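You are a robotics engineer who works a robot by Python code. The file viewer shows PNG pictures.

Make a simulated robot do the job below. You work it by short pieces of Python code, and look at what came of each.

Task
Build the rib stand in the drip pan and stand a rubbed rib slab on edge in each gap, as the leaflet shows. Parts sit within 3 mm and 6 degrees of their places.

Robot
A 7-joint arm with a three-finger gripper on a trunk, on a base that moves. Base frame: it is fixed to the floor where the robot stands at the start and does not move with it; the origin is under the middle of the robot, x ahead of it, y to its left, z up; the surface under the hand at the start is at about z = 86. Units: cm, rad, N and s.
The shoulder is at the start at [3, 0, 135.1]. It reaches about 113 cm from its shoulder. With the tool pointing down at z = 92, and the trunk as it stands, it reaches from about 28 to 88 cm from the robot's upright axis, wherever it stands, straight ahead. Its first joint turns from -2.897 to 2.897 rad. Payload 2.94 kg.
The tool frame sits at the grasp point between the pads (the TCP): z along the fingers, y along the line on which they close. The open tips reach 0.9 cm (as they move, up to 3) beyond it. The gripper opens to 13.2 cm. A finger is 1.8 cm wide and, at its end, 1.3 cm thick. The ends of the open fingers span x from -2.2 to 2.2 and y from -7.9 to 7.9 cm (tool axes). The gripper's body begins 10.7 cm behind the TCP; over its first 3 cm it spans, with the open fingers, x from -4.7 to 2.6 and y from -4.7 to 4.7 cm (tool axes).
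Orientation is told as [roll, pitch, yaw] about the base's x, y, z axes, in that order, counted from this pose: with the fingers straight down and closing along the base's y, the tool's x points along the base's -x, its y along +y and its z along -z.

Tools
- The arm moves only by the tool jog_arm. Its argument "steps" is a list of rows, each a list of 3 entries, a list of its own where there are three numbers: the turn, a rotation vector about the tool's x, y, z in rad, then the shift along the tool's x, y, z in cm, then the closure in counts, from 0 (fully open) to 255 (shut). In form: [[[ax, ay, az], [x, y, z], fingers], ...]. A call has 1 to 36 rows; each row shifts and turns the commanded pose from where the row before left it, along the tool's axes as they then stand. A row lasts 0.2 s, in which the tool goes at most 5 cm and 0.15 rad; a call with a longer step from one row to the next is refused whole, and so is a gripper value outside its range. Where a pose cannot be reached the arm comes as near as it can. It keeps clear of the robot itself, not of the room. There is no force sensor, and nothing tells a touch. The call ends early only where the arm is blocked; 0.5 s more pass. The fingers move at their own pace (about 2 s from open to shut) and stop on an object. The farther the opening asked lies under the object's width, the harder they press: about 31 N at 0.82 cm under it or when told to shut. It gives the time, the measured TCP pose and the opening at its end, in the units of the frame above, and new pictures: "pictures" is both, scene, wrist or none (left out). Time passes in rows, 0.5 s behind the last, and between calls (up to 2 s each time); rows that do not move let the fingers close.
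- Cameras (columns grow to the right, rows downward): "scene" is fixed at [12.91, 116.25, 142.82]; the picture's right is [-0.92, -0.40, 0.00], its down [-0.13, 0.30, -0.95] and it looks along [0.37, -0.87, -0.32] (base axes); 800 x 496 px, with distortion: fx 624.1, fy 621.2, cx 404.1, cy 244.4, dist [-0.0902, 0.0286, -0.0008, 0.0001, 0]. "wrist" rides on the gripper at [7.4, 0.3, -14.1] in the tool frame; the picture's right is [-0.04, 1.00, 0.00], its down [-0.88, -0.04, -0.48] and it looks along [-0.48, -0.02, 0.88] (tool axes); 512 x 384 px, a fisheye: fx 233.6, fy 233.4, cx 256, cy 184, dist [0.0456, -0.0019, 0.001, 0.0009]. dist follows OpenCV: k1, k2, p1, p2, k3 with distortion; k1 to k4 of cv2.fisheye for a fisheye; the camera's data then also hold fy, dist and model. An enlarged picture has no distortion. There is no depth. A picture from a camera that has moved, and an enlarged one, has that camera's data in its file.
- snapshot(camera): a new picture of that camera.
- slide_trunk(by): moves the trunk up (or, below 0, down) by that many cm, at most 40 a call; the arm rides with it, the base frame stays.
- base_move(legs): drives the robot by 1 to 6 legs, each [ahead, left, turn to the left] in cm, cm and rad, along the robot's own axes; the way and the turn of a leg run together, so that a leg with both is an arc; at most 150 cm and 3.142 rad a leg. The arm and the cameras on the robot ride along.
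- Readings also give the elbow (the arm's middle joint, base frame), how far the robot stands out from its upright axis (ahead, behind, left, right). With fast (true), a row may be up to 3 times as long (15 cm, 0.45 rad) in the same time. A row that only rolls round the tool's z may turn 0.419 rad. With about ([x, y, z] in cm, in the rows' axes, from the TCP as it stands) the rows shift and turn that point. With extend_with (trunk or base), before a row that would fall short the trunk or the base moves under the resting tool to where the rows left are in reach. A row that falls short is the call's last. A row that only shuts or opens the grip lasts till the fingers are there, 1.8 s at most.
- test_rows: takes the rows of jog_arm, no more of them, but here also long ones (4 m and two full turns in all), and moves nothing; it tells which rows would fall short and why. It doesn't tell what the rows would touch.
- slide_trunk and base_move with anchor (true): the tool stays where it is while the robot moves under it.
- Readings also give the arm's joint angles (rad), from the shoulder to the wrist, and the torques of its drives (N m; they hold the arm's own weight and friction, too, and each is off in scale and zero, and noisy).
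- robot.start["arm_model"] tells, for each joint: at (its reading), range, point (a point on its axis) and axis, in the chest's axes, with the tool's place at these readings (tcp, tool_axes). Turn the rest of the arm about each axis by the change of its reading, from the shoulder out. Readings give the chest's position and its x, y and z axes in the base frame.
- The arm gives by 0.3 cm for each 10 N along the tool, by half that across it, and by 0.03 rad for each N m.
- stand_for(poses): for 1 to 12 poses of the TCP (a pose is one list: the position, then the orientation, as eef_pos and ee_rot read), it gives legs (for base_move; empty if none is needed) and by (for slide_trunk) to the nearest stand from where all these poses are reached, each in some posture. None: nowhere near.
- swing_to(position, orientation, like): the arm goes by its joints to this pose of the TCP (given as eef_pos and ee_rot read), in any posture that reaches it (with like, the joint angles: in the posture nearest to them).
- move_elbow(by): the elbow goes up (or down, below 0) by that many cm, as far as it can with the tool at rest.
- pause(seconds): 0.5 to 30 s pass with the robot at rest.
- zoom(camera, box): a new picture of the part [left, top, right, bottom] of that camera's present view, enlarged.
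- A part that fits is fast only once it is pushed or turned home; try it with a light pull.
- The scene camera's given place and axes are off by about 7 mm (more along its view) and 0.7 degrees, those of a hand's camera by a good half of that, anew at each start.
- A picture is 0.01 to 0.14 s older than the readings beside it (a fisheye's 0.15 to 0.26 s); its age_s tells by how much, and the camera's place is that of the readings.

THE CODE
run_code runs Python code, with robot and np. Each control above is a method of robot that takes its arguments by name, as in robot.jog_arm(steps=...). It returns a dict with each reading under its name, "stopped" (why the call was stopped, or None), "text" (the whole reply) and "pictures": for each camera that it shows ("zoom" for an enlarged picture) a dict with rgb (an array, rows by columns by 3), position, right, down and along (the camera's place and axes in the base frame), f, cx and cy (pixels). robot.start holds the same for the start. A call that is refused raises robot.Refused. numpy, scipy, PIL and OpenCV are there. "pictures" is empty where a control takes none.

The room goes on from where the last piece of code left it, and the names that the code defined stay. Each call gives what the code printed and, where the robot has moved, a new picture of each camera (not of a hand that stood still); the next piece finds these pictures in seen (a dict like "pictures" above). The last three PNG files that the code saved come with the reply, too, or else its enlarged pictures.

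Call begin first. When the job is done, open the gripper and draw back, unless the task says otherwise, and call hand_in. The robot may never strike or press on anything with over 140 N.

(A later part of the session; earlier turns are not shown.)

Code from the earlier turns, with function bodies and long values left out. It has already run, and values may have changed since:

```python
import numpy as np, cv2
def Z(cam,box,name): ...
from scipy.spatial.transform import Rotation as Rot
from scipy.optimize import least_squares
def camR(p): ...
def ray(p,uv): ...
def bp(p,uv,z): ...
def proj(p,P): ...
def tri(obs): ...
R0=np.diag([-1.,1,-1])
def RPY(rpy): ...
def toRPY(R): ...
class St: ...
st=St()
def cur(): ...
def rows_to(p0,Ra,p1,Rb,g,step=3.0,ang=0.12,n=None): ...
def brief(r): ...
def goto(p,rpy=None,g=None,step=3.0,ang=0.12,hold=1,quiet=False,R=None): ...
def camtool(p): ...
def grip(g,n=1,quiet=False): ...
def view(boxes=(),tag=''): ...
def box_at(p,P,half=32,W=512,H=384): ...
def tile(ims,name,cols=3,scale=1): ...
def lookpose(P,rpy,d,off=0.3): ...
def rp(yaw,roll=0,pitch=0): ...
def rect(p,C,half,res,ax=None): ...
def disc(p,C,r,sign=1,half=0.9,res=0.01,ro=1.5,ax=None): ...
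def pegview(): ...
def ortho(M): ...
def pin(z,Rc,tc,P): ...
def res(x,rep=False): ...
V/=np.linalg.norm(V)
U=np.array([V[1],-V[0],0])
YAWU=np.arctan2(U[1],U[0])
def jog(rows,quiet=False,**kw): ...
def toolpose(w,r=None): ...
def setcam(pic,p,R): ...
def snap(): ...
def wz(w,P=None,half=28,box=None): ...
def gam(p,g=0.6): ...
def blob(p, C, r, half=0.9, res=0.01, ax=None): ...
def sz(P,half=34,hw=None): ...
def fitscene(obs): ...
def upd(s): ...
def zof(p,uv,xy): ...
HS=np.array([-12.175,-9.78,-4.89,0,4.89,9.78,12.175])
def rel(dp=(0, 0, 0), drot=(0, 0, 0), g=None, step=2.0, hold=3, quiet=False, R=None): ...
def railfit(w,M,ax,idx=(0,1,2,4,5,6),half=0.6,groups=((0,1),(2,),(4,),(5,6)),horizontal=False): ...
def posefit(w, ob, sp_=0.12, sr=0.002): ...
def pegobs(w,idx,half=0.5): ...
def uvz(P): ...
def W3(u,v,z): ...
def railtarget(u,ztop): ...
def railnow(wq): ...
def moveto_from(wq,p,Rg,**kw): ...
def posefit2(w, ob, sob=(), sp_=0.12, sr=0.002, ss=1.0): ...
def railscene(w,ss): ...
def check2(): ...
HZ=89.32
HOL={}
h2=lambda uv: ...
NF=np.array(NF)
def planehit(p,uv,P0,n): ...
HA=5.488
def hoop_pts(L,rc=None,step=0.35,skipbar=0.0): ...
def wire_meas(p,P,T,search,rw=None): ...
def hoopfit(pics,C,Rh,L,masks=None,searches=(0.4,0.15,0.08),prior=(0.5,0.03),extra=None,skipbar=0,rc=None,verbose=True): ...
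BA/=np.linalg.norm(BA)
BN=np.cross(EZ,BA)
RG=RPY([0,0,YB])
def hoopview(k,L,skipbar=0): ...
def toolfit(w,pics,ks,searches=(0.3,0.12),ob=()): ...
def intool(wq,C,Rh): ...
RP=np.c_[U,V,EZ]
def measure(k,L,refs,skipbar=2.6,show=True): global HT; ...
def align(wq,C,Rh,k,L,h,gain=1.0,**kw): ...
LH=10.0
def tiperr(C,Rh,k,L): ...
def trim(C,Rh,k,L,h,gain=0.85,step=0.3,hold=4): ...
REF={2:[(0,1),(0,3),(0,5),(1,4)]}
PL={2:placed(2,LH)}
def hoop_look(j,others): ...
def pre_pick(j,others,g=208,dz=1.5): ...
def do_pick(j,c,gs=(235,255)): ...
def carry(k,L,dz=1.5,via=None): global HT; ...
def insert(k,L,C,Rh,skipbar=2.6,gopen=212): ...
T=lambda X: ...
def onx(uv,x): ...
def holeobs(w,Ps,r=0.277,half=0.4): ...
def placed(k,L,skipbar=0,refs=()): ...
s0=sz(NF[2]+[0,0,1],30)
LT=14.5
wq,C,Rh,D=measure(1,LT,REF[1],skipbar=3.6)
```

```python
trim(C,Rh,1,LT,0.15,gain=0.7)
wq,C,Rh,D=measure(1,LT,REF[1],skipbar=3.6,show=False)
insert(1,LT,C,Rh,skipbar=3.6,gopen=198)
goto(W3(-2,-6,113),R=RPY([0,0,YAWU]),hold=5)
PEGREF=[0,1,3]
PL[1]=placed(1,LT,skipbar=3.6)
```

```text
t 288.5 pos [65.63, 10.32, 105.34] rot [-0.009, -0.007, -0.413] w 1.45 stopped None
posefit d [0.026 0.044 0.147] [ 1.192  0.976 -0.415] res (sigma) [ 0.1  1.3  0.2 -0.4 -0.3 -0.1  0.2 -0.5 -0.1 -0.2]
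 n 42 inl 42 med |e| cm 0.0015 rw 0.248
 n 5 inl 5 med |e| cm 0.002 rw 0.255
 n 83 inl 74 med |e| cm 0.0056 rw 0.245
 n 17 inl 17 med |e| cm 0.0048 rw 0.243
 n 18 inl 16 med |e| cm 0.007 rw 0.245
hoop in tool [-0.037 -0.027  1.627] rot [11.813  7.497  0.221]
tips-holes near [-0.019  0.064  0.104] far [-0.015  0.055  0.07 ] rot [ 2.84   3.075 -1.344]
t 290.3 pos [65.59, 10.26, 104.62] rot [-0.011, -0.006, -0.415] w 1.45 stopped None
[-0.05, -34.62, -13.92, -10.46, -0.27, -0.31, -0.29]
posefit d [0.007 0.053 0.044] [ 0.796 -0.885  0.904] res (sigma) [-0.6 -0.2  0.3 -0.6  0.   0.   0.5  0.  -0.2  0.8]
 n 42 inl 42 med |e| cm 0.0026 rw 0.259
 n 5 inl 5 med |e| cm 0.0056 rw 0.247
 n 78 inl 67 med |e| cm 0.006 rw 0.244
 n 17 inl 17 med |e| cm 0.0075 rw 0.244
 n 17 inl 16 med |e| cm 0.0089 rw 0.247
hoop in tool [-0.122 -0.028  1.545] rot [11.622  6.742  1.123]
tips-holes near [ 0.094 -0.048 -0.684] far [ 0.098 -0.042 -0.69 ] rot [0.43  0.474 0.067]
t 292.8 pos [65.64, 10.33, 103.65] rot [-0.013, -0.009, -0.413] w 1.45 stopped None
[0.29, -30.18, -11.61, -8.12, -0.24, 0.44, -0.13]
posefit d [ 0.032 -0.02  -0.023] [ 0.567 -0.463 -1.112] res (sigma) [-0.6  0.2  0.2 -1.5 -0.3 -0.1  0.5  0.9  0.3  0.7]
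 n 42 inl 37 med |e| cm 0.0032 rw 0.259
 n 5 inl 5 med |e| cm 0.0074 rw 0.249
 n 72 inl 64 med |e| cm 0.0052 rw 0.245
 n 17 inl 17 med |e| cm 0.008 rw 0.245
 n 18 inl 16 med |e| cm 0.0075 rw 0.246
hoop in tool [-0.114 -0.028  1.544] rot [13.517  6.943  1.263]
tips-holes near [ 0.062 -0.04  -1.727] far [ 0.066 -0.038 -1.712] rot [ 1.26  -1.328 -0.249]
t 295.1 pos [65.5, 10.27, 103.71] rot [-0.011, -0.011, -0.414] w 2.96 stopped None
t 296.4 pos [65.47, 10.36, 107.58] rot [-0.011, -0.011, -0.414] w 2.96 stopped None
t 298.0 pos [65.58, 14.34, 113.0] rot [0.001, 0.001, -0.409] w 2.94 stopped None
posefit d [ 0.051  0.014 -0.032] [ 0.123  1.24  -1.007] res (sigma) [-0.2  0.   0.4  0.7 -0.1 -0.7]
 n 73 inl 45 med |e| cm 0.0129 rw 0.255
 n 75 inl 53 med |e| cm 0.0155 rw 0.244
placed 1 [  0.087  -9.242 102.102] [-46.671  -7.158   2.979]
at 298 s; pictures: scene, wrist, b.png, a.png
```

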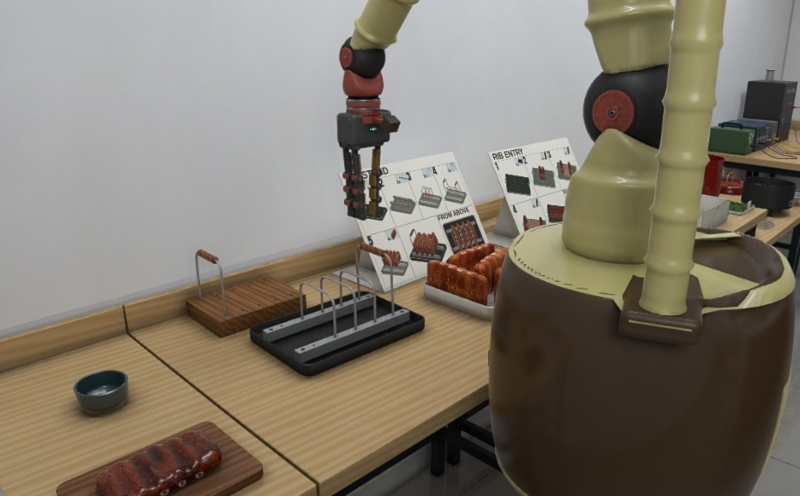

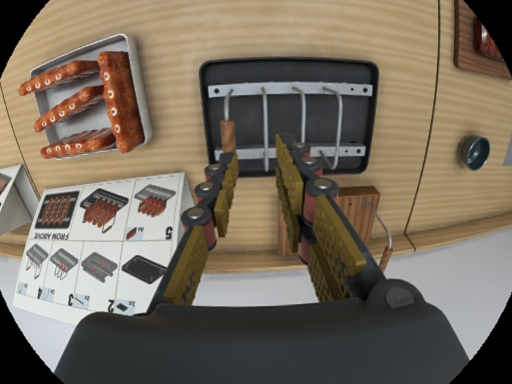

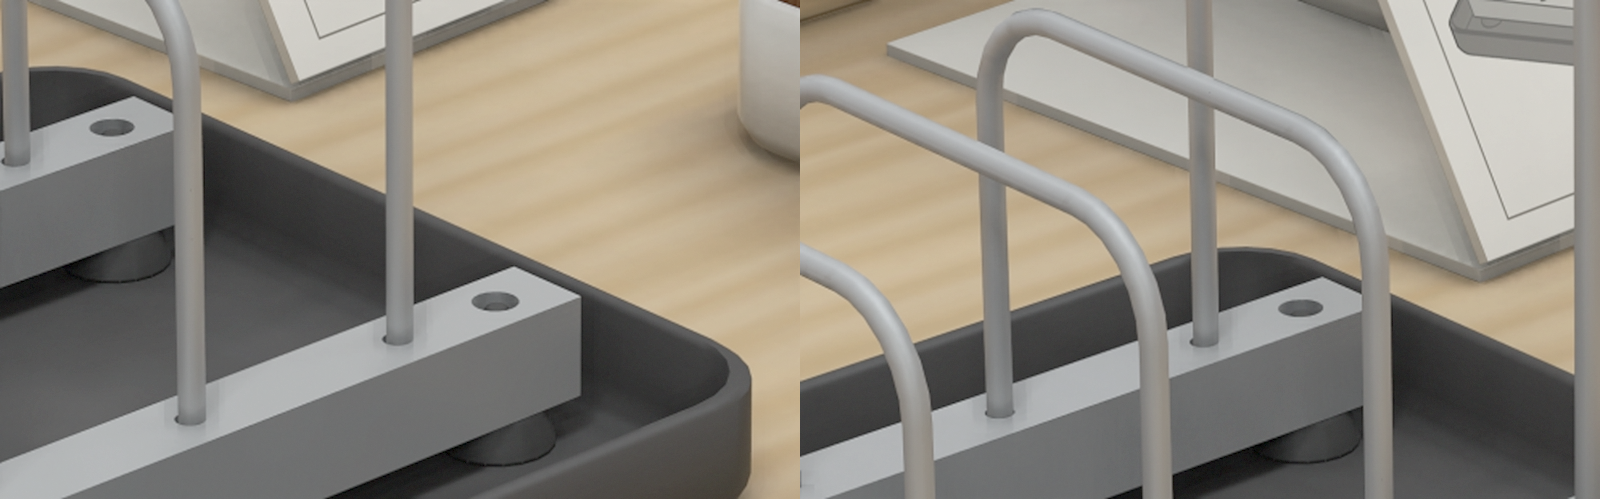

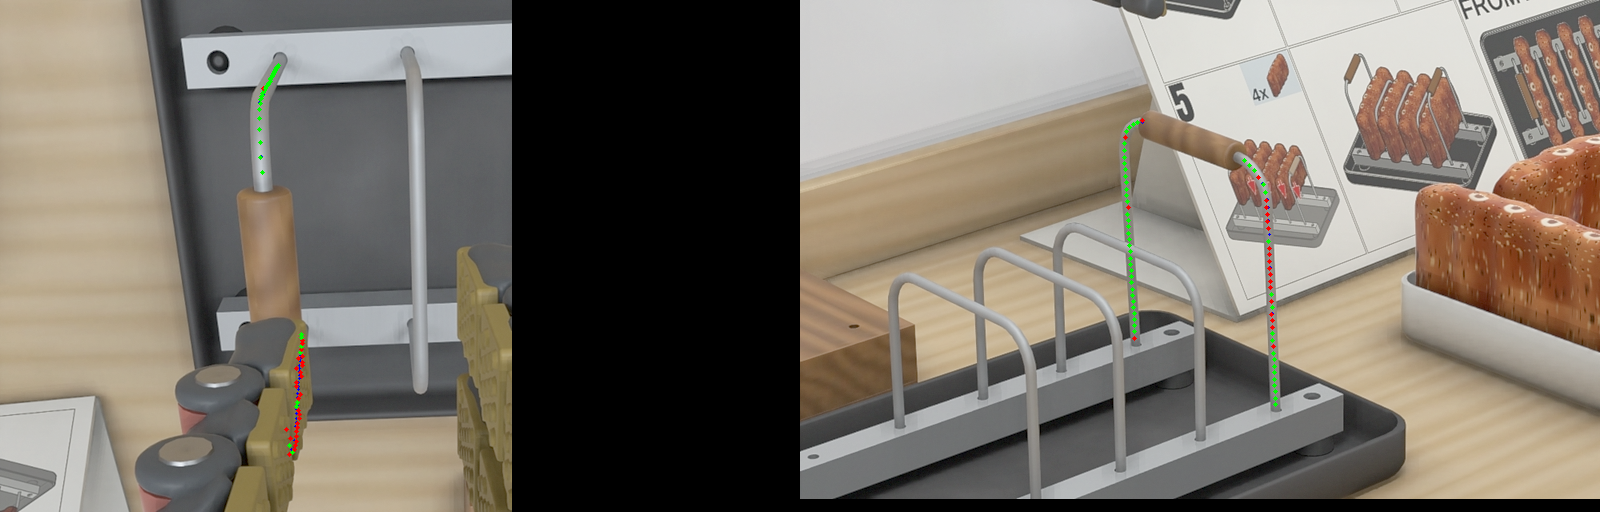

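```python
goto(W3(6,6,113),R=RG,g=206,hold=0)
wq,c,r=pre_pick(4,[],g=206)
```

```text
t 300.4 pos [77.55, 22.69, 113.0] rot [0.0, 0.002, -0.397] w 2.47 stopped None
t 302.2 pos [96.31, 25.21, 110.18] rot [-0.001, 0.004, -0.397] w 2.47 stopped None
t 303.7 pos [96.2, 25.39, 106.11] rot [-0.002, -0.007, -0.398] w 2.47 stopped None
toolfit d [-0.041 -0.019  0.051] [-1.156  0.811  0.66 ] n 43 inl 38 med 0.0017562281212193352
hoop in tool [-0.134 -0.069  5.153] rot [14.571  4.292 -1.098]
t 305.4 pos [96.33, 25.13, 102.55] rot [-0.002, -0.007, -0.398] w 2.47 stopped None
toolfit d [-0.075  0.058  0.025] [-2.452  0.89   0.765] n 42 inl 40 med 0.0018584506226118364
hoop in tool [0.167 0.02  1.515] rot [15.334  4.681 -0.327]
at 305 s; pictures: scene, wrist, a.png
```

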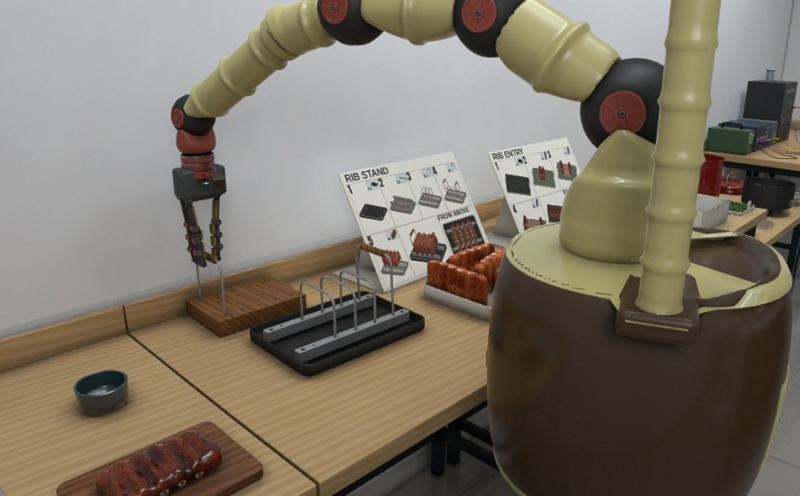

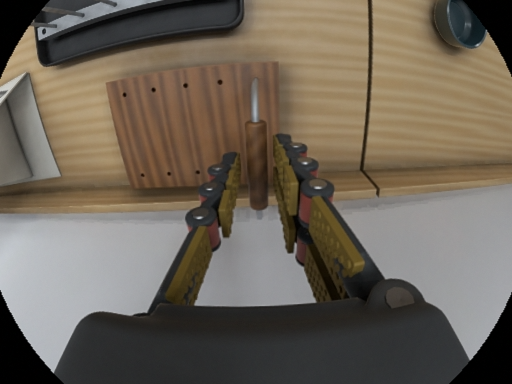

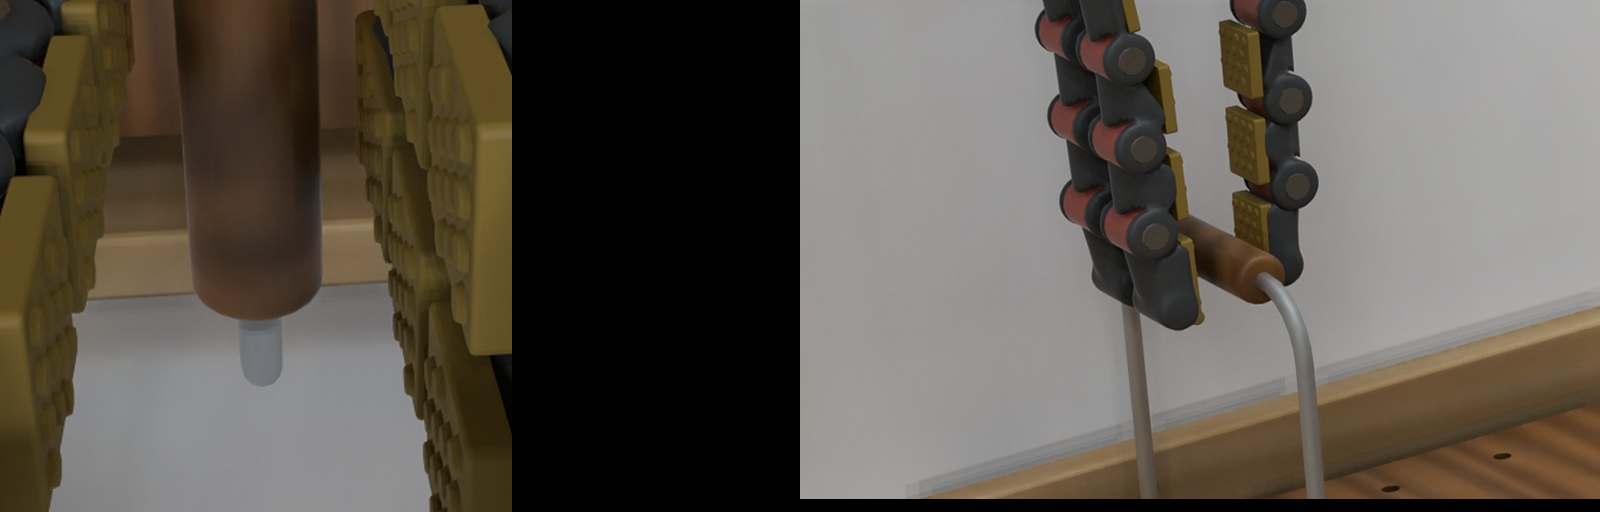

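```python
rel(0.13*BN,hold=2,quiet=True)
grip(220,2,True);grip(255,4)
rel([0,0,1.0],step=0.25,hold=1,quiet=True);print(st.r['joint torques'])
rel([0,0,3.6],step=0.4,hold=3);print(st.r['joint torques'])
s0=sz(NF[3]+[0,0,1],30);tile([s0],'a.png')
for j in (2,3,4):
    h=blob(s0,NF[j],0.28,half=0.5);print('block hole',j,h[4]-NF[j],round(h[2],2))
    assert np.linalg.norm(h[4]-NF[j])<0.2
REF[5]=[];PEGREF=[0,1,2]
carry(5,LT,dz=1.55,via=[(14,HS[5])])
wq,C,Rh,D=measure(5,LT,REF[5],skipbar=3.6)
```

```text
t 308.7 pos [96.43, 25.28, 102.56] rot [-0.006, -0.004, -0.398] w 1.41 stopped None
[0.04, -52.75, -16.3, -14.35, -0.1, -0.12, -0.18]
t 312.3 pos [96.38, 25.26, 107.18] rot [-0.004, -0.006, -0.398] w 1.41 stopped None
[0.98, -52.28, -17.2, -13.19, -0.31, 0.02, -0.22]
block hole 2 [-0.025  0.048  0.   ] 0.94
block hole 3 [0.005 0.008 0.   ] 0.92
block hole 4 [0.01  0.011 0.   ] 0.93
t 318.6 pos [73.73, 28.17, 106.62] rot [0.0, 0.001, -0.414] w 1.41 stopped None
weak peg 0 0.64 0.42
posefit d [-0.026  0.051  0.014] [ 0.272  0.144 -1.535] res (sigma) [ 0.1  0.  -0.1 -0.1]
 n 42 inl 42 med |e| cm 0.0037 rw 0.261
 n 5 inl 5 med |e| cm 0.0088 rw 0.254
 n 81 inl 76 med |e| cm 0.0038 rw 0.25
 n 14 inl 14 med |e| cm 0.0039 rw 0.251
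 n 36 inl 36 med |e| cm 0.0021 rw 0.251
hoop in tool [ 0.046 -0.03   1.519] rot [10.616  4.793  0.054]
tips-holes near [0.047 0.154 1.331] far [0.041 0.12  1.26 ] rot [10.98   6.458 -3.611]
at 319 s; pictures: scene, wrist, a.png, b.png
```

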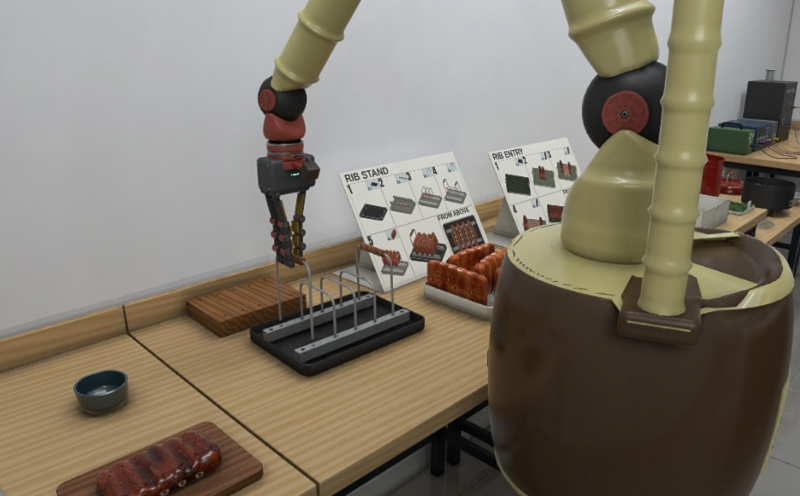

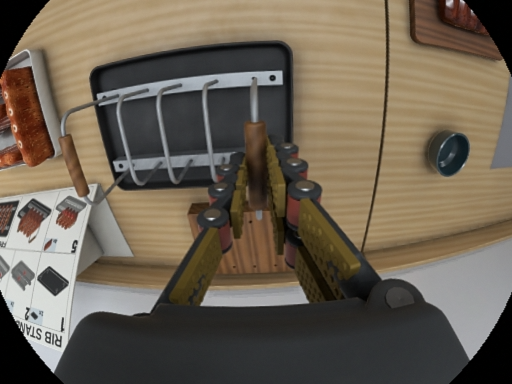

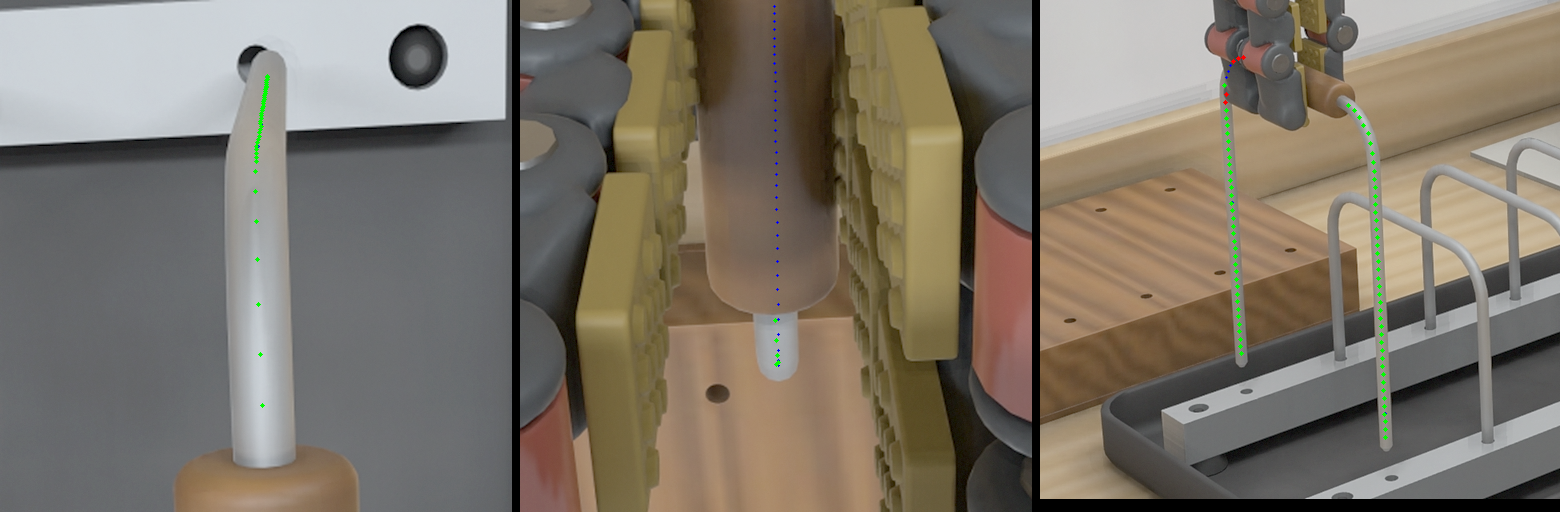

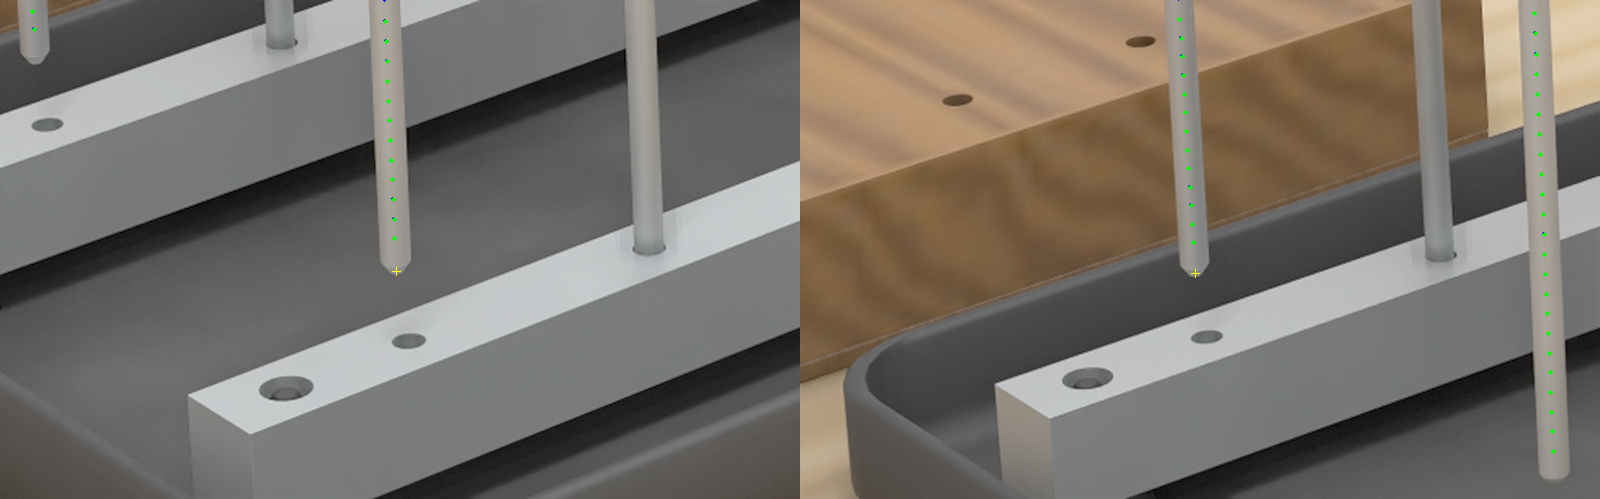

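```python
PEGREF=[1,2]
align(wq,C,Rh,5,LT,0.5,gain=0.8,step=0.5,hold=4)
wq,C,Rh,D=measure(5,LT,REF[5],skipbar=3.6,show=False)
trim(C,Rh,5,LT,0.18,gain=0.8)
wq,C,Rh,D=measure(5,LT,REF[5],skipbar=3.6)
```

```text
t 319.9 pos [73.7, 28.34, 105.88] rot [-0.004, -0.004, -0.414] w 1.41 stopped None
posefit d [-0.065 -0.037  0.009] [-0.212  0.31  -0.635] res (sigma) [ 0.  0. -0. -0.]
 n 42 inl 35 med |e| cm 0.0035 rw 0.258
 n 5 inl 5 med |e| cm 0.0089 rw 0.252
 n 83 inl 77 med |e| cm 0.0041 rw 0.25
 n 19 inl 19 med |e| cm 0.0036 rw 0.252
 n 40 inl 40 med |e| cm 0.0025 rw 0.251
hoop in tool [ 0.003 -0.03   1.552] rot [10.78   6.528  0.332]
tips-holes near [0.067 0.06  0.451] far [0.061 0.03  0.429] rot [ 5.575  1.999 -3.19 ]
t 321.0 pos [73.53, 28.22, 105.61] rot [-0.004, -0.004, -0.414] w 1.41 stopped None
posefit d [-0.092 -0.052 -0.005] [-0.117  0.412 -1.778] res (sigma) [ 0.   0.1 -0.1 -0.1]
 n 42 inl 40 med |e| cm 0.0074 rw 0.254
 n 5 inl 5 med |e| cm 0.0126 rw 0.251
 n 81 inl 74 med |e| cm 0.0037 rw 0.25
 n 21 inl 21 med |e| cm 0.0029 rw 0.252
 n 41 inl 41 med |e| cm 0.0031 rw 0.251
hoop in tool [ 0.004 -0.036  1.588] rot [15.703 13.953 -0.239]
tips-holes near [-0.162  0.006  0.194] far [-0.168 -0.029  0.084] rot [10.666 10.028 -3.732]
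at 321 s; pictures: scene, wrist, a.png, b.png
```

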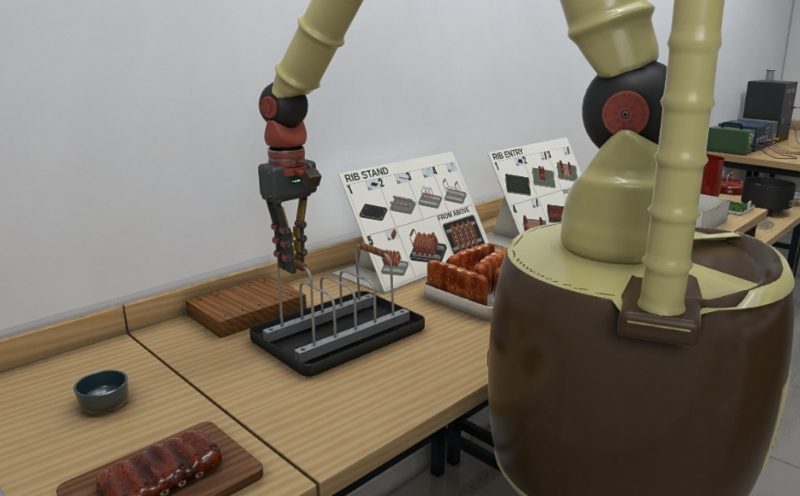

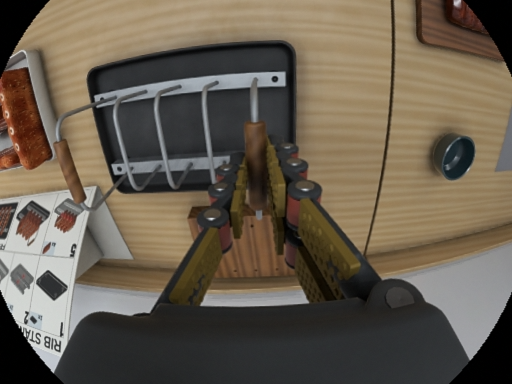

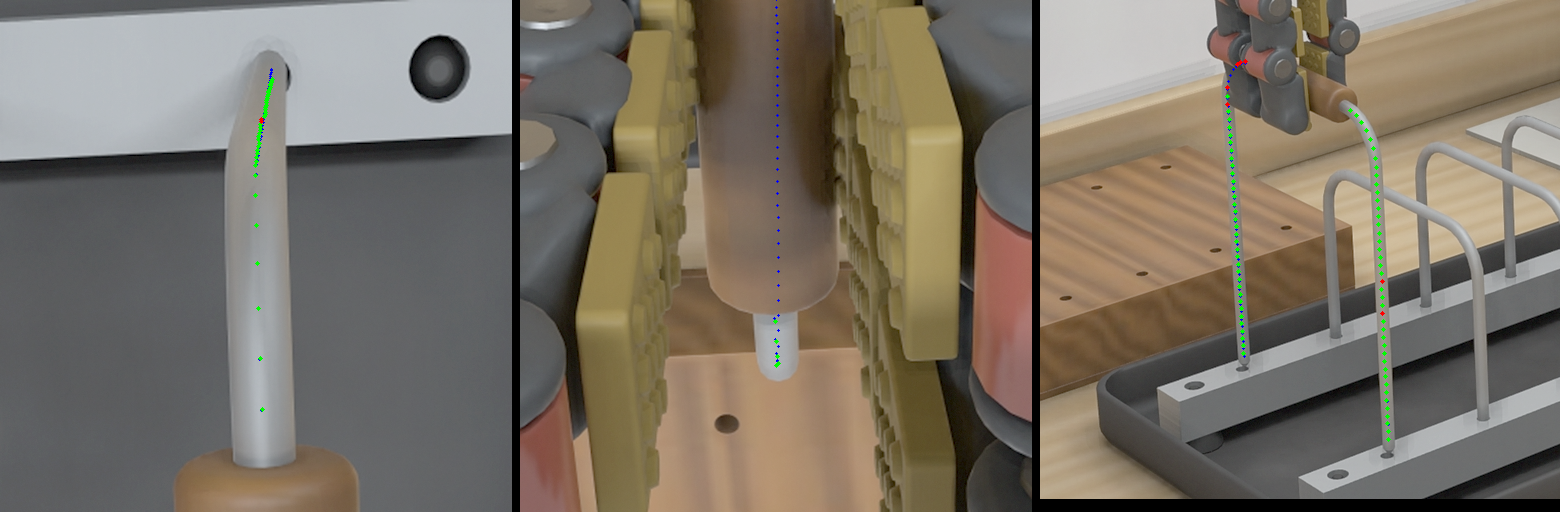

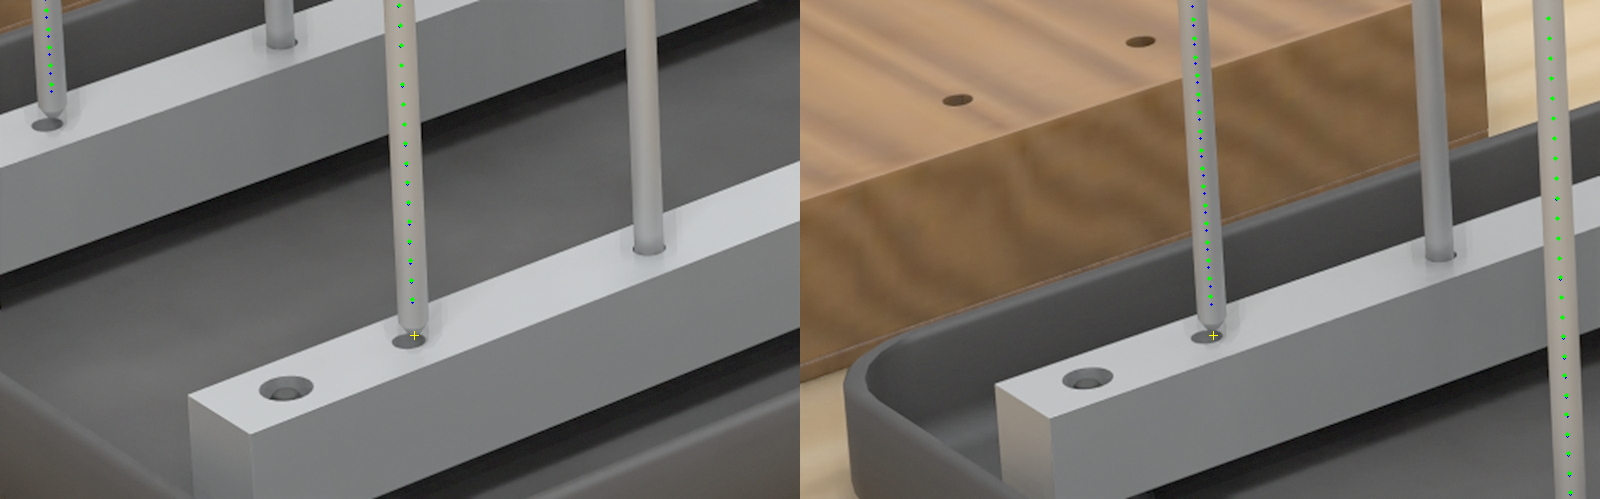

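```python
HT=(np.array([0.01,-0.03,1.55]),R0@Rot.from_rotvec([0.0107,0.0058,0.0002]).as_matrix())
def measure(k,L,refs,skipbar=2.6,show=True,keep=True):
    global HT
    w=snap();ob=holeobs(w,[HOL[r] for r in refs],half=0.5);wq=posefit2(w,ob)
    C=wq['tp']+wq['tR']@HT[0];Rh=wq['tR']@HT[1]
    print('by grip: tips',uvz(C+Rh@[0,0,-L])-uvz((HOL[0,k]+HOL[1,k])/2),'rot',Rot.from_matrix(RP.T@Rh).as_rotvec()*1000)
    zn=wz(wq,C+Rh@[-4.8,0,-1.0],26);zf=wz(wq,C+Rh@[3.5,0,-1.0],36)
    sA=sz(C+Rh@[0,0,-L/2],int(L*3.3+8))
    sN=sz(HOL[0,k]+[0,0,1.8],22);sF=sz(HOL[1,k]+[0,0,1.8],22)
    far=lambda Q:(Q[:,0]>0)&(Q[:,2]>-0.9)
    up=lambda Q:(Q[:,2]+C[2]>HZ+0.3)
    C,Rh,vis=hoopfit([zn,zf,sA,sN,sF],C,Rh,L-0.3,masks=[lambda Q:(Q[:,0]<0)&(Q[:,2]>-1.9),far,up,up,up],skipbar=skipbar,prior=(0.08,0.003),searches=(0.2,0.1,0.08),verbose=False)
    h=intool(wq,C,Rh)
    if not keep: HT=h
    tn,tf=C+Rh@[-HA,0,-L],C+Rh@[HA,0,-L]
    print('tips-holes near',uvz(tn)-uvz(HOL[0,k]),'far',uvz(tf)-uvz(HOL[1,k]),'rot',Rot.from_matrix(RP.T@Rh).as_rotvec()*1000)
    if show: tile(vis[:2]+[vis[2][:,140:660]],'a.png',3);tile(vis[3:],'b.png',2)
    return wq,C,Rh,dict(zn=zn,zf=zf,sA=sA,sN=sN,sF=sF)
wq,C,Rh,D=measure(5,LT,REF[5],skipbar=3.6,show=False)
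trim(C,Rh,5,LT,0.15,gain=0.7)
wq,C,Rh,D=measure(5,LT,REF[5],skipbar=3.6)
```

```text
posefit d [-0.092 -0.052 -0.005] [-0.123  0.414 -1.758] res (sigma) [ 0.   0.1 -0.1 -0.1]
by grip: tips [-0.054 -0.078  0.176] rot [ 5.641  1.885 -3.262]
hoop in tool [ 0.015 -0.027  1.553] rot [9.904 4.934 0.117]
tips-holes near [-0.043 -0.072  0.178] far [-0.049 -0.103  0.167] rot [ 4.844  1.02  -3.345]
t 322.1 pos [73.55, 28.28, 105.45] rot [-0.004, -0.004, -0.414] w 1.41 stopped None
posefit d [-0.012 -0.024  0.102] [-0.591  0.163 -1.5  ] res (sigma) [ 0.1  0.  -0.1 -0. ]
by grip: tips [ 0.002 -0.024  0.178] rot [ 5.785  1.256 -3.312]
hoop in tool [ 0.027 -0.027  1.553] rot [9.503 4.962 0.203]
tips-holes near [ 0.    -0.023  0.178] far [-0.006 -0.053  0.173] rot [ 4.587  0.42  -3.309]
at 322 s; pictures: scene, wrist, a.png, b.png
```

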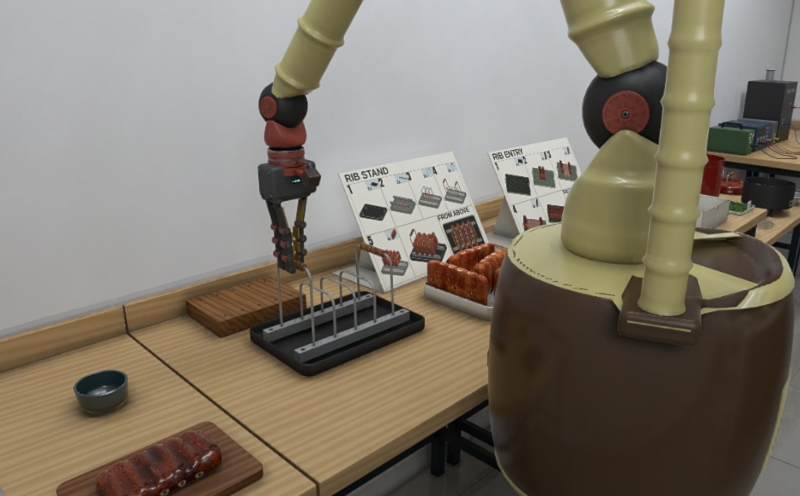

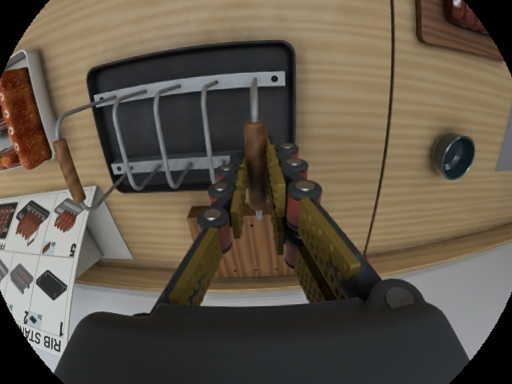

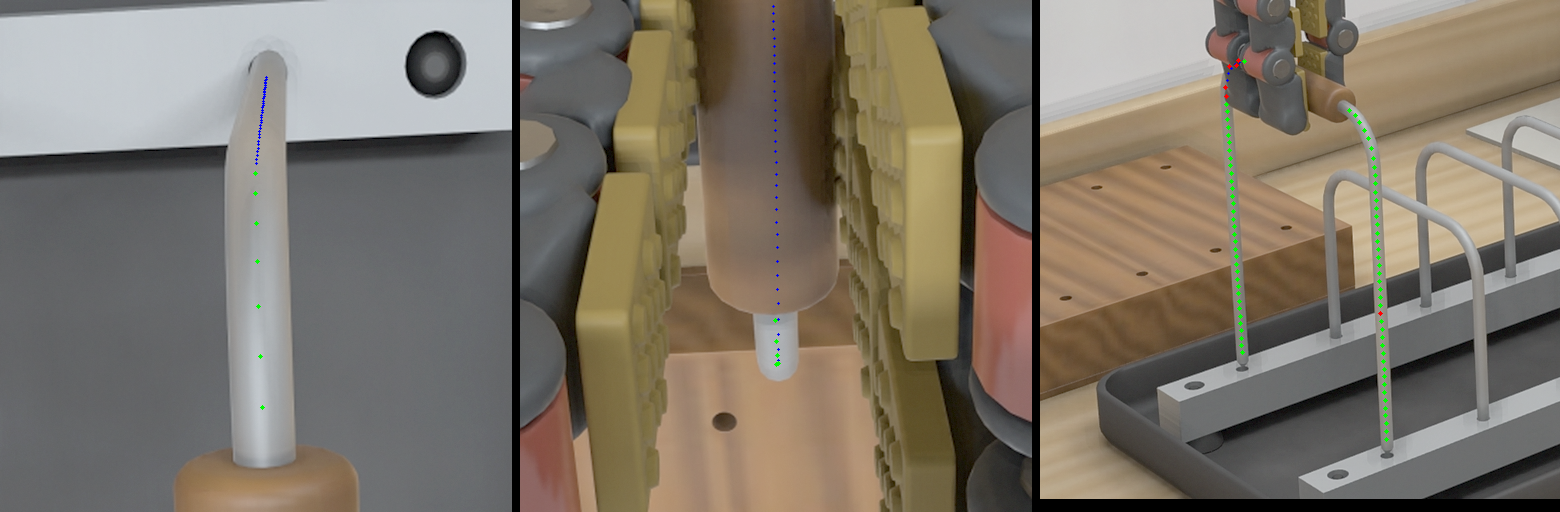

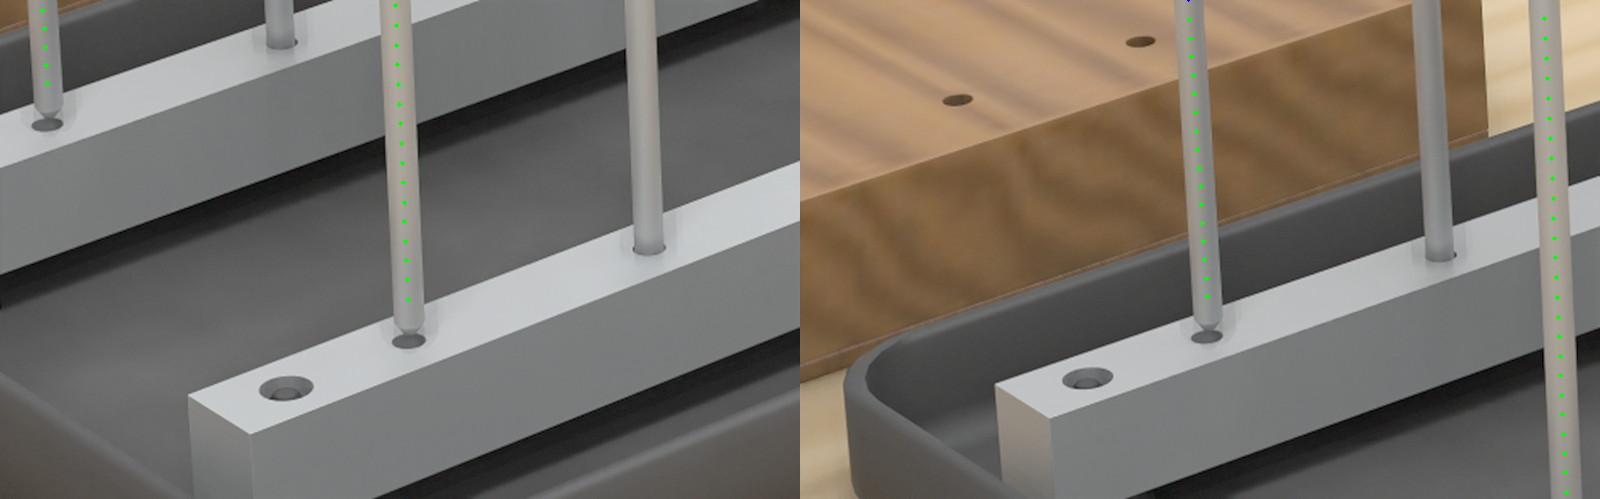

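```python
e=tiperr(C,Rh,5,LT)
rel([-0.8*e[0],-0.8*e[1],-0.75-e[2]],step=0.15,hold=3)
wq,C,Rh,D=measure(5,LT,REF[5],skipbar=3.6,show=False)
e=tiperr(C,Rh,5,LT);assert e[2]<-0.55 and np.hypot(*e[:2])<0.12
et=C-(HOL[0,5]+HOL[1,5])/2
rel([-0.7*et[0],-0.7*et[1],-2.02-e[2]],step=0.15,hold=3);print(st.r['joint torques'])
wq,C,Rh,D=measure(5,LT,REF[5],skipbar=3.6,show=False);print('top',uvz(C))
assert tiperr(C,Rh,5,LT)[2]<-1.6
rel([0,0,0.22],step=0.1,hold=3)
wq,C,Rh,D=measure(5,LT,REF[5],skipbar=3.6,show=False);print('top',uvz(C))
def lean(k,L,C0=None,sk=3.6):
    # lean of a seated hoop from the scene camera alone
    F=(HOL[0,k]+HOL[1,k])/2-[0,0,0.85];s=sz(F+[0,0,L*0.5],int(L*3.3+6));Q,T=hoop_pts(L-2.0,skipbar=sk);best=None
    for a0 in (-0.04,0,0.04):
        a=a0
        for se in (0.25,0.1):
            f=lambda a:(F+(Q+[0,0,L-0.85])@(Rot.from_rotvec(a*U).as_matrix()@RP).T)
            o=wire_meas(s,f(a),T@RP.T,se);i=[x[0] for x in o];uv=np.array([x[1] for x in o]);n=np.array([x[2] for x in o]);sc=np.array([x[4] for x in o])
            so=least_squares(lambda x:((proj(s,f(x[0])[i]+x[1]*V)-uv)*n).sum(1)/sc/0.015,[a,0],loss='cauchy',x_scale=[.01,.1]);a=so.x[0]
        inl=(abs(so.fun)<1.5).sum()
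        if best is None or inl>best[0]: best=(inl,a,so.x[1])
    print('hoop',k,'lean mrad',round(best[1]*1000,1),'foot shift',round(best[2],3),'inliers',best[0]);return best[1]
lean(5,LT);lean(1,LT)
```

```text
t 324.2 pos [73.45, 28.1, 104.57] rot [-0.003, -0.007, -0.417] w 1.41 stopped None
posefit d [ 0.04  -0.04   0.021] [-0.366 -0.15   1.044] res (sigma) [-0.  -0.   0.   0.1]
by grip: tips [ 0.047 -0.047 -0.841] rot [ 7.006 -2.067 -2.97 ]
hoop in tool [ 0.025 -0.028  1.549] rot [10.914  7.162  0.265]
tips-holes near [ 0.016 -0.028 -0.845] far [ 0.01  -0.055 -0.837] rot [ 7.222 -0.705 -2.907]
t 326.5 pos [73.63, 28.31, 103.59] rot [-0.009, -0.004, -0.416] w 1.41 stopped None
[-0.35, -32.3, -12.92, -9.52, -0.12, -0.71, 0.0]
posefit d [-0.012 -0.004  0.045] [-0.29   0.095  0.082] res (sigma) [ 0. -0. -0.  0.]
by grip: tips [ 0.041  0.004 -1.761] rot [ 1.452  1.994 -2.791]
hoop in tool [ 0.069 -0.017  1.408] rot [ -7.377 -22.335   1.626]
tips-holes near [ 0.393 -0.241 -1.755] far [ 0.384 -0.247 -1.469] rot [-16.669 -26.107  -1.269]
top [  0.01    9.787 102.201]
t 327.8 pos [73.66, 28.32, 103.59] rot [-0.009, -0.004, -0.416] w 1.41 stopped None
posefit d [-0.018 -0.011  0.07 ] [-0.483  0.148  0.25 ] res (sigma) [ 0. -0. -0.  0.]
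by grip: tips [ 0.058  0.014 -1.735] rot [ 0.851  1.948 -2.525]
hoop in tool [ 0.039 -0.029  1.615] rot [9.854 6.47  0.583]
tips-holes near [ 0.022  0.011 -1.785] far [ 0.016 -0.007 -1.814] rot [ 0.005  2.621 -2.146]
top [  0.058   9.792 102.02 ]
hoop 5 lean mrad -2.5 foot shift 0.013 inliers 64
hoop 1 lean mrad -41.4 foot shift 0.074 inliers 67
at 328 s; pictures: scene, wrist, 922_zoom.png, 923_zoom.png, 924_zoom.png
```

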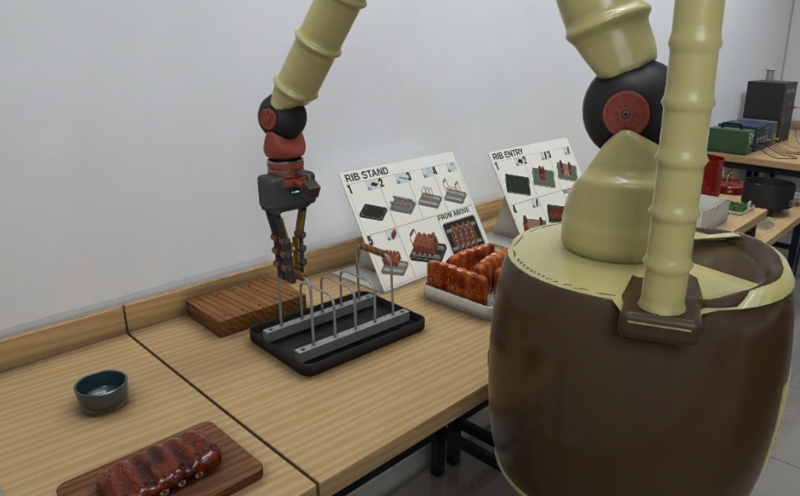

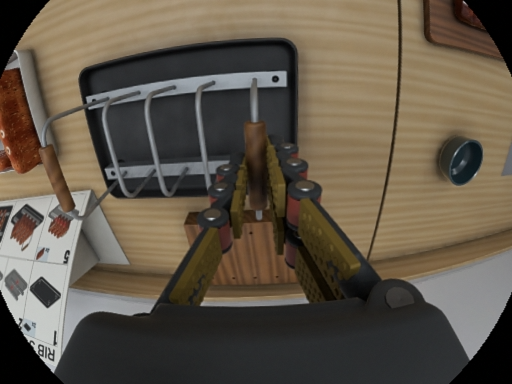

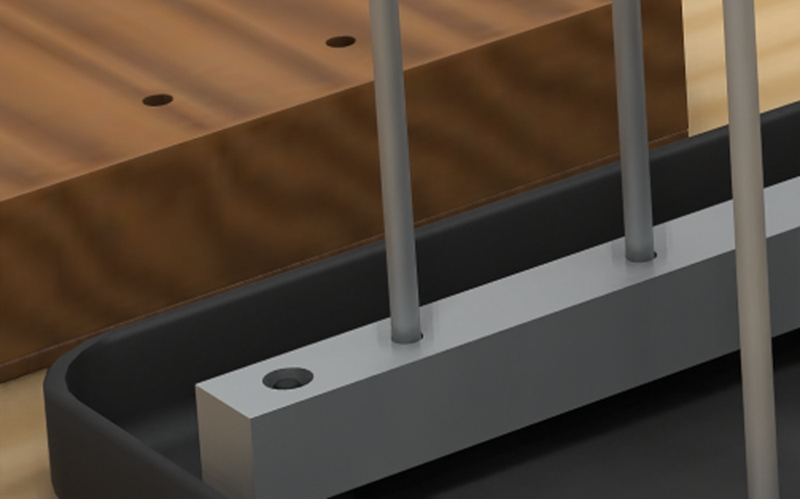

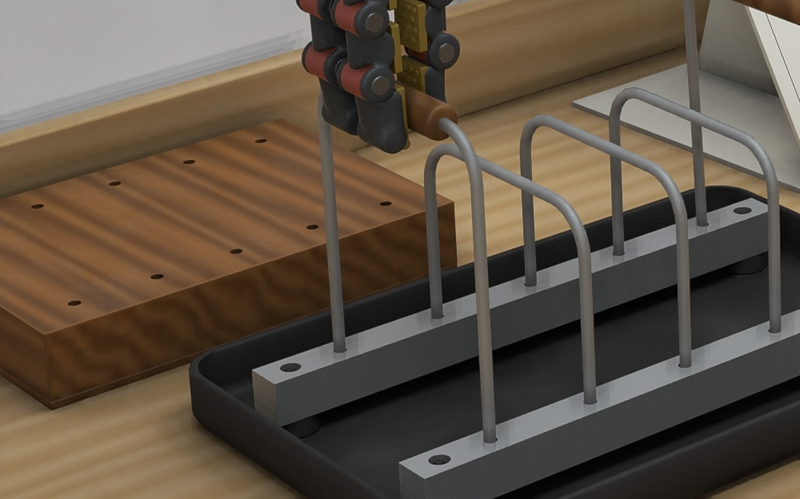

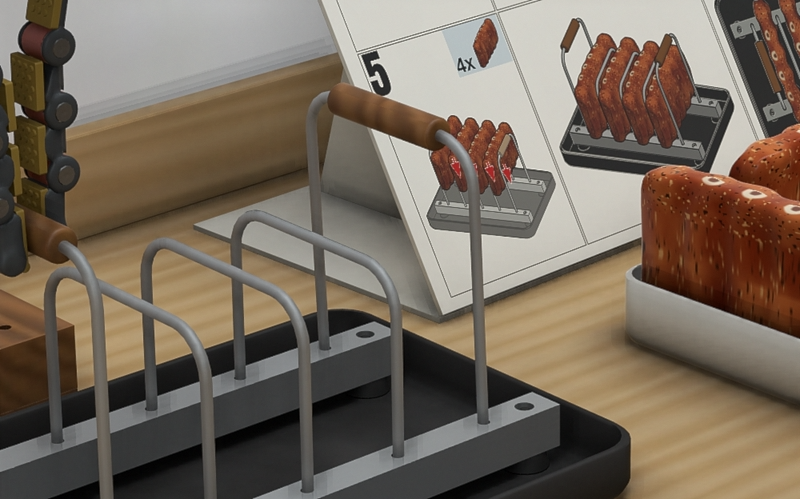

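```python
for g in (238,231,224,216,198):
    grip(g,3);lean(5,LT)
rel([0,0,4],step=0.7,hold=2);lean(5,LT)
goto(W3(-4,3,114),R=RPY([0,0,YAWU]),g=0,hold=5)
for k,L,sk in [(1,LT,3.6),(2,LH,0),(3,LH,0),(4,LH,0),(5,LT,3.6)]: lean(k,L,sk=sk)
tile([sz(W3(0,0,94),62)],'a.png',scale=1.5)
```

```text
t 328.7 pos [73.68, 28.34, 103.59] rot [-0.007, -0.003, -0.414] w 1.41 stopped None
hoop 5 lean mrad -1.5 foot shift 0.026 inliers 66
t 329.4 pos [73.59, 28.24, 103.73] rot [-0.009, -0.003, -0.414] w 1.5 stopped None
hoop 5 lean mrad -5.3 foot shift 0.029 inliers 66
t 330.7 pos [73.73, 28.36, 103.45] rot [-0.007, -0.01, -0.413] w 1.6 stopped None
hoop 5 lean mrad 5.8 foot shift 0.026 inliers 64
t 331.9 pos [73.78, 28.4, 103.39] rot [-0.007, -0.008, -0.413] w 2.02 stopped None
hoop 5 lean mrad -11.5 foot shift 0.024 inliers 62
t 333.1 pos [73.7, 28.17, 103.59] rot [-0.009, -0.008, -0.413] w 3.02 stopped None
hoop 5 lean mrad -11.7 foot shift 0.023 inliers 62
t 334.8 pos [73.65, 28.15, 107.63] rot [-0.009, -0.008, -0.413] w 3.02 stopped None
hoop 5 lean mrad -11.1 foot shift 0.026 inliers 68
t 336.8 pos [67.33, 23.66, 113.96] rot [0.001, 0.004, -0.412] w 13.18 stopped None
hoop 1 lean mrad -41.4 foot shift 0.075 inliers 66
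hoop 2 lean mrad 1.5 foot shift 0.034 inliers 65
hoop 3 lean mrad -0.6 foot shift -0.005 inliers 65
hoop 4 lean mrad 2.1 foot shift 0.039 inliers 68
hoop 5 lean mrad -11.1 foot shift 0.026 inliers 68
at 337 s; pictures: scene, wrist, a.png
```

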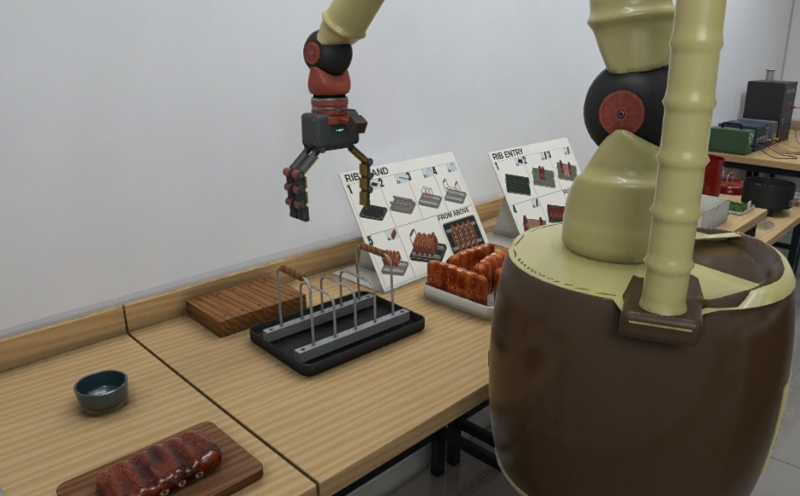

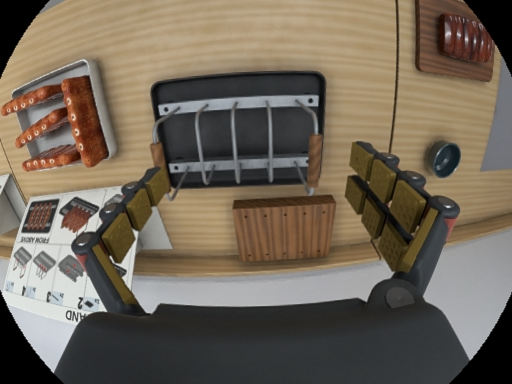

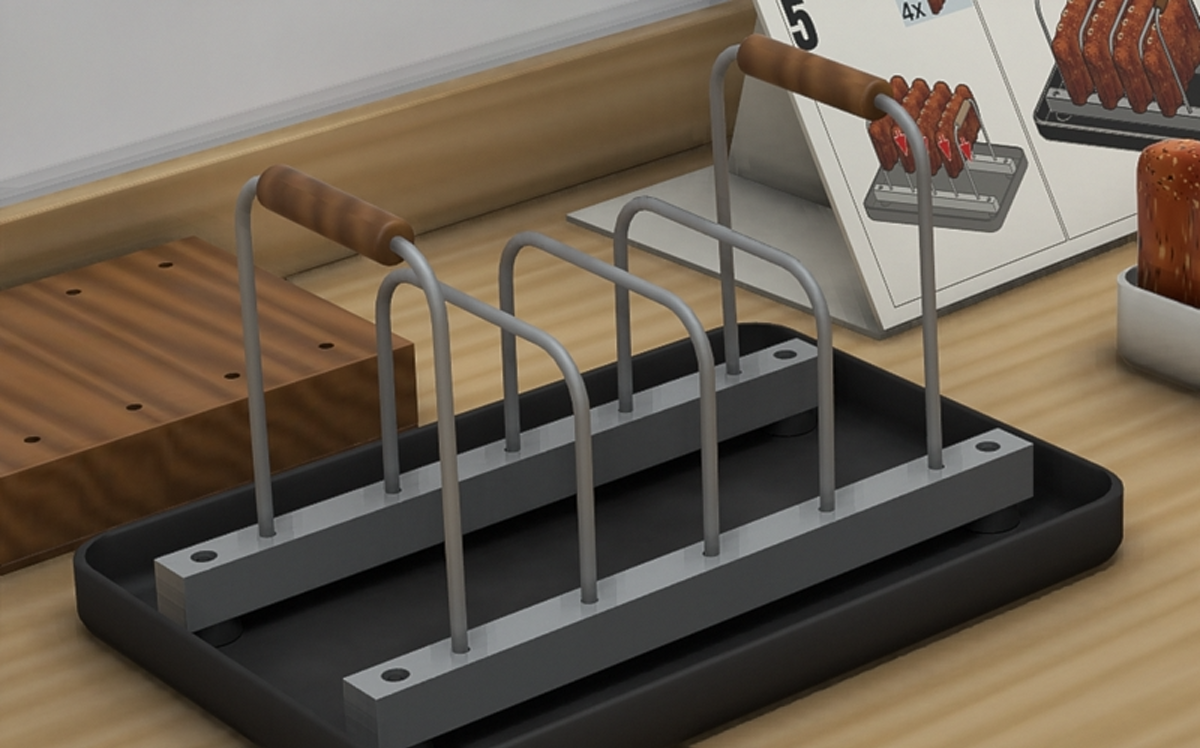

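```python
TC=np.array([47,-12,92.]);print(uvz(TC))
goto(W3(-12,-20,116),R=RPY([0,0,YAWU]),hold=0)
goto(W3(-7,-38,113),R=RPY([0,0,YAWU]),hold=6)
wA=snap();zA=wz(wA,TC,95);tile([zA],'a.png',scale=2)
goto(W3(-14,-28,112),R=RPY([0,0,YAWU]),hold=6)
wB=snap();zB=wz(wB,TC,90);tile([zB],'b.png',scale=2)
```

```text
[ -8.22  -37.772  92.   ]
t 339.8 pos [50.53, 5.7, 116.08] rot [-0.004, 0.002, -0.407] w 13.18 stopped None
t 342.5 pos [48.06, -12.58, 112.66] rot [0.004, -0.004, -0.419] w 13.18 stopped None
t 344.8 pos [45.67, -0.66, 112.18] rot [0.001, 0.0, -0.409] w 13.18 stopped None
at 345 s; pictures: scene, wrist, a.png, b.png
```

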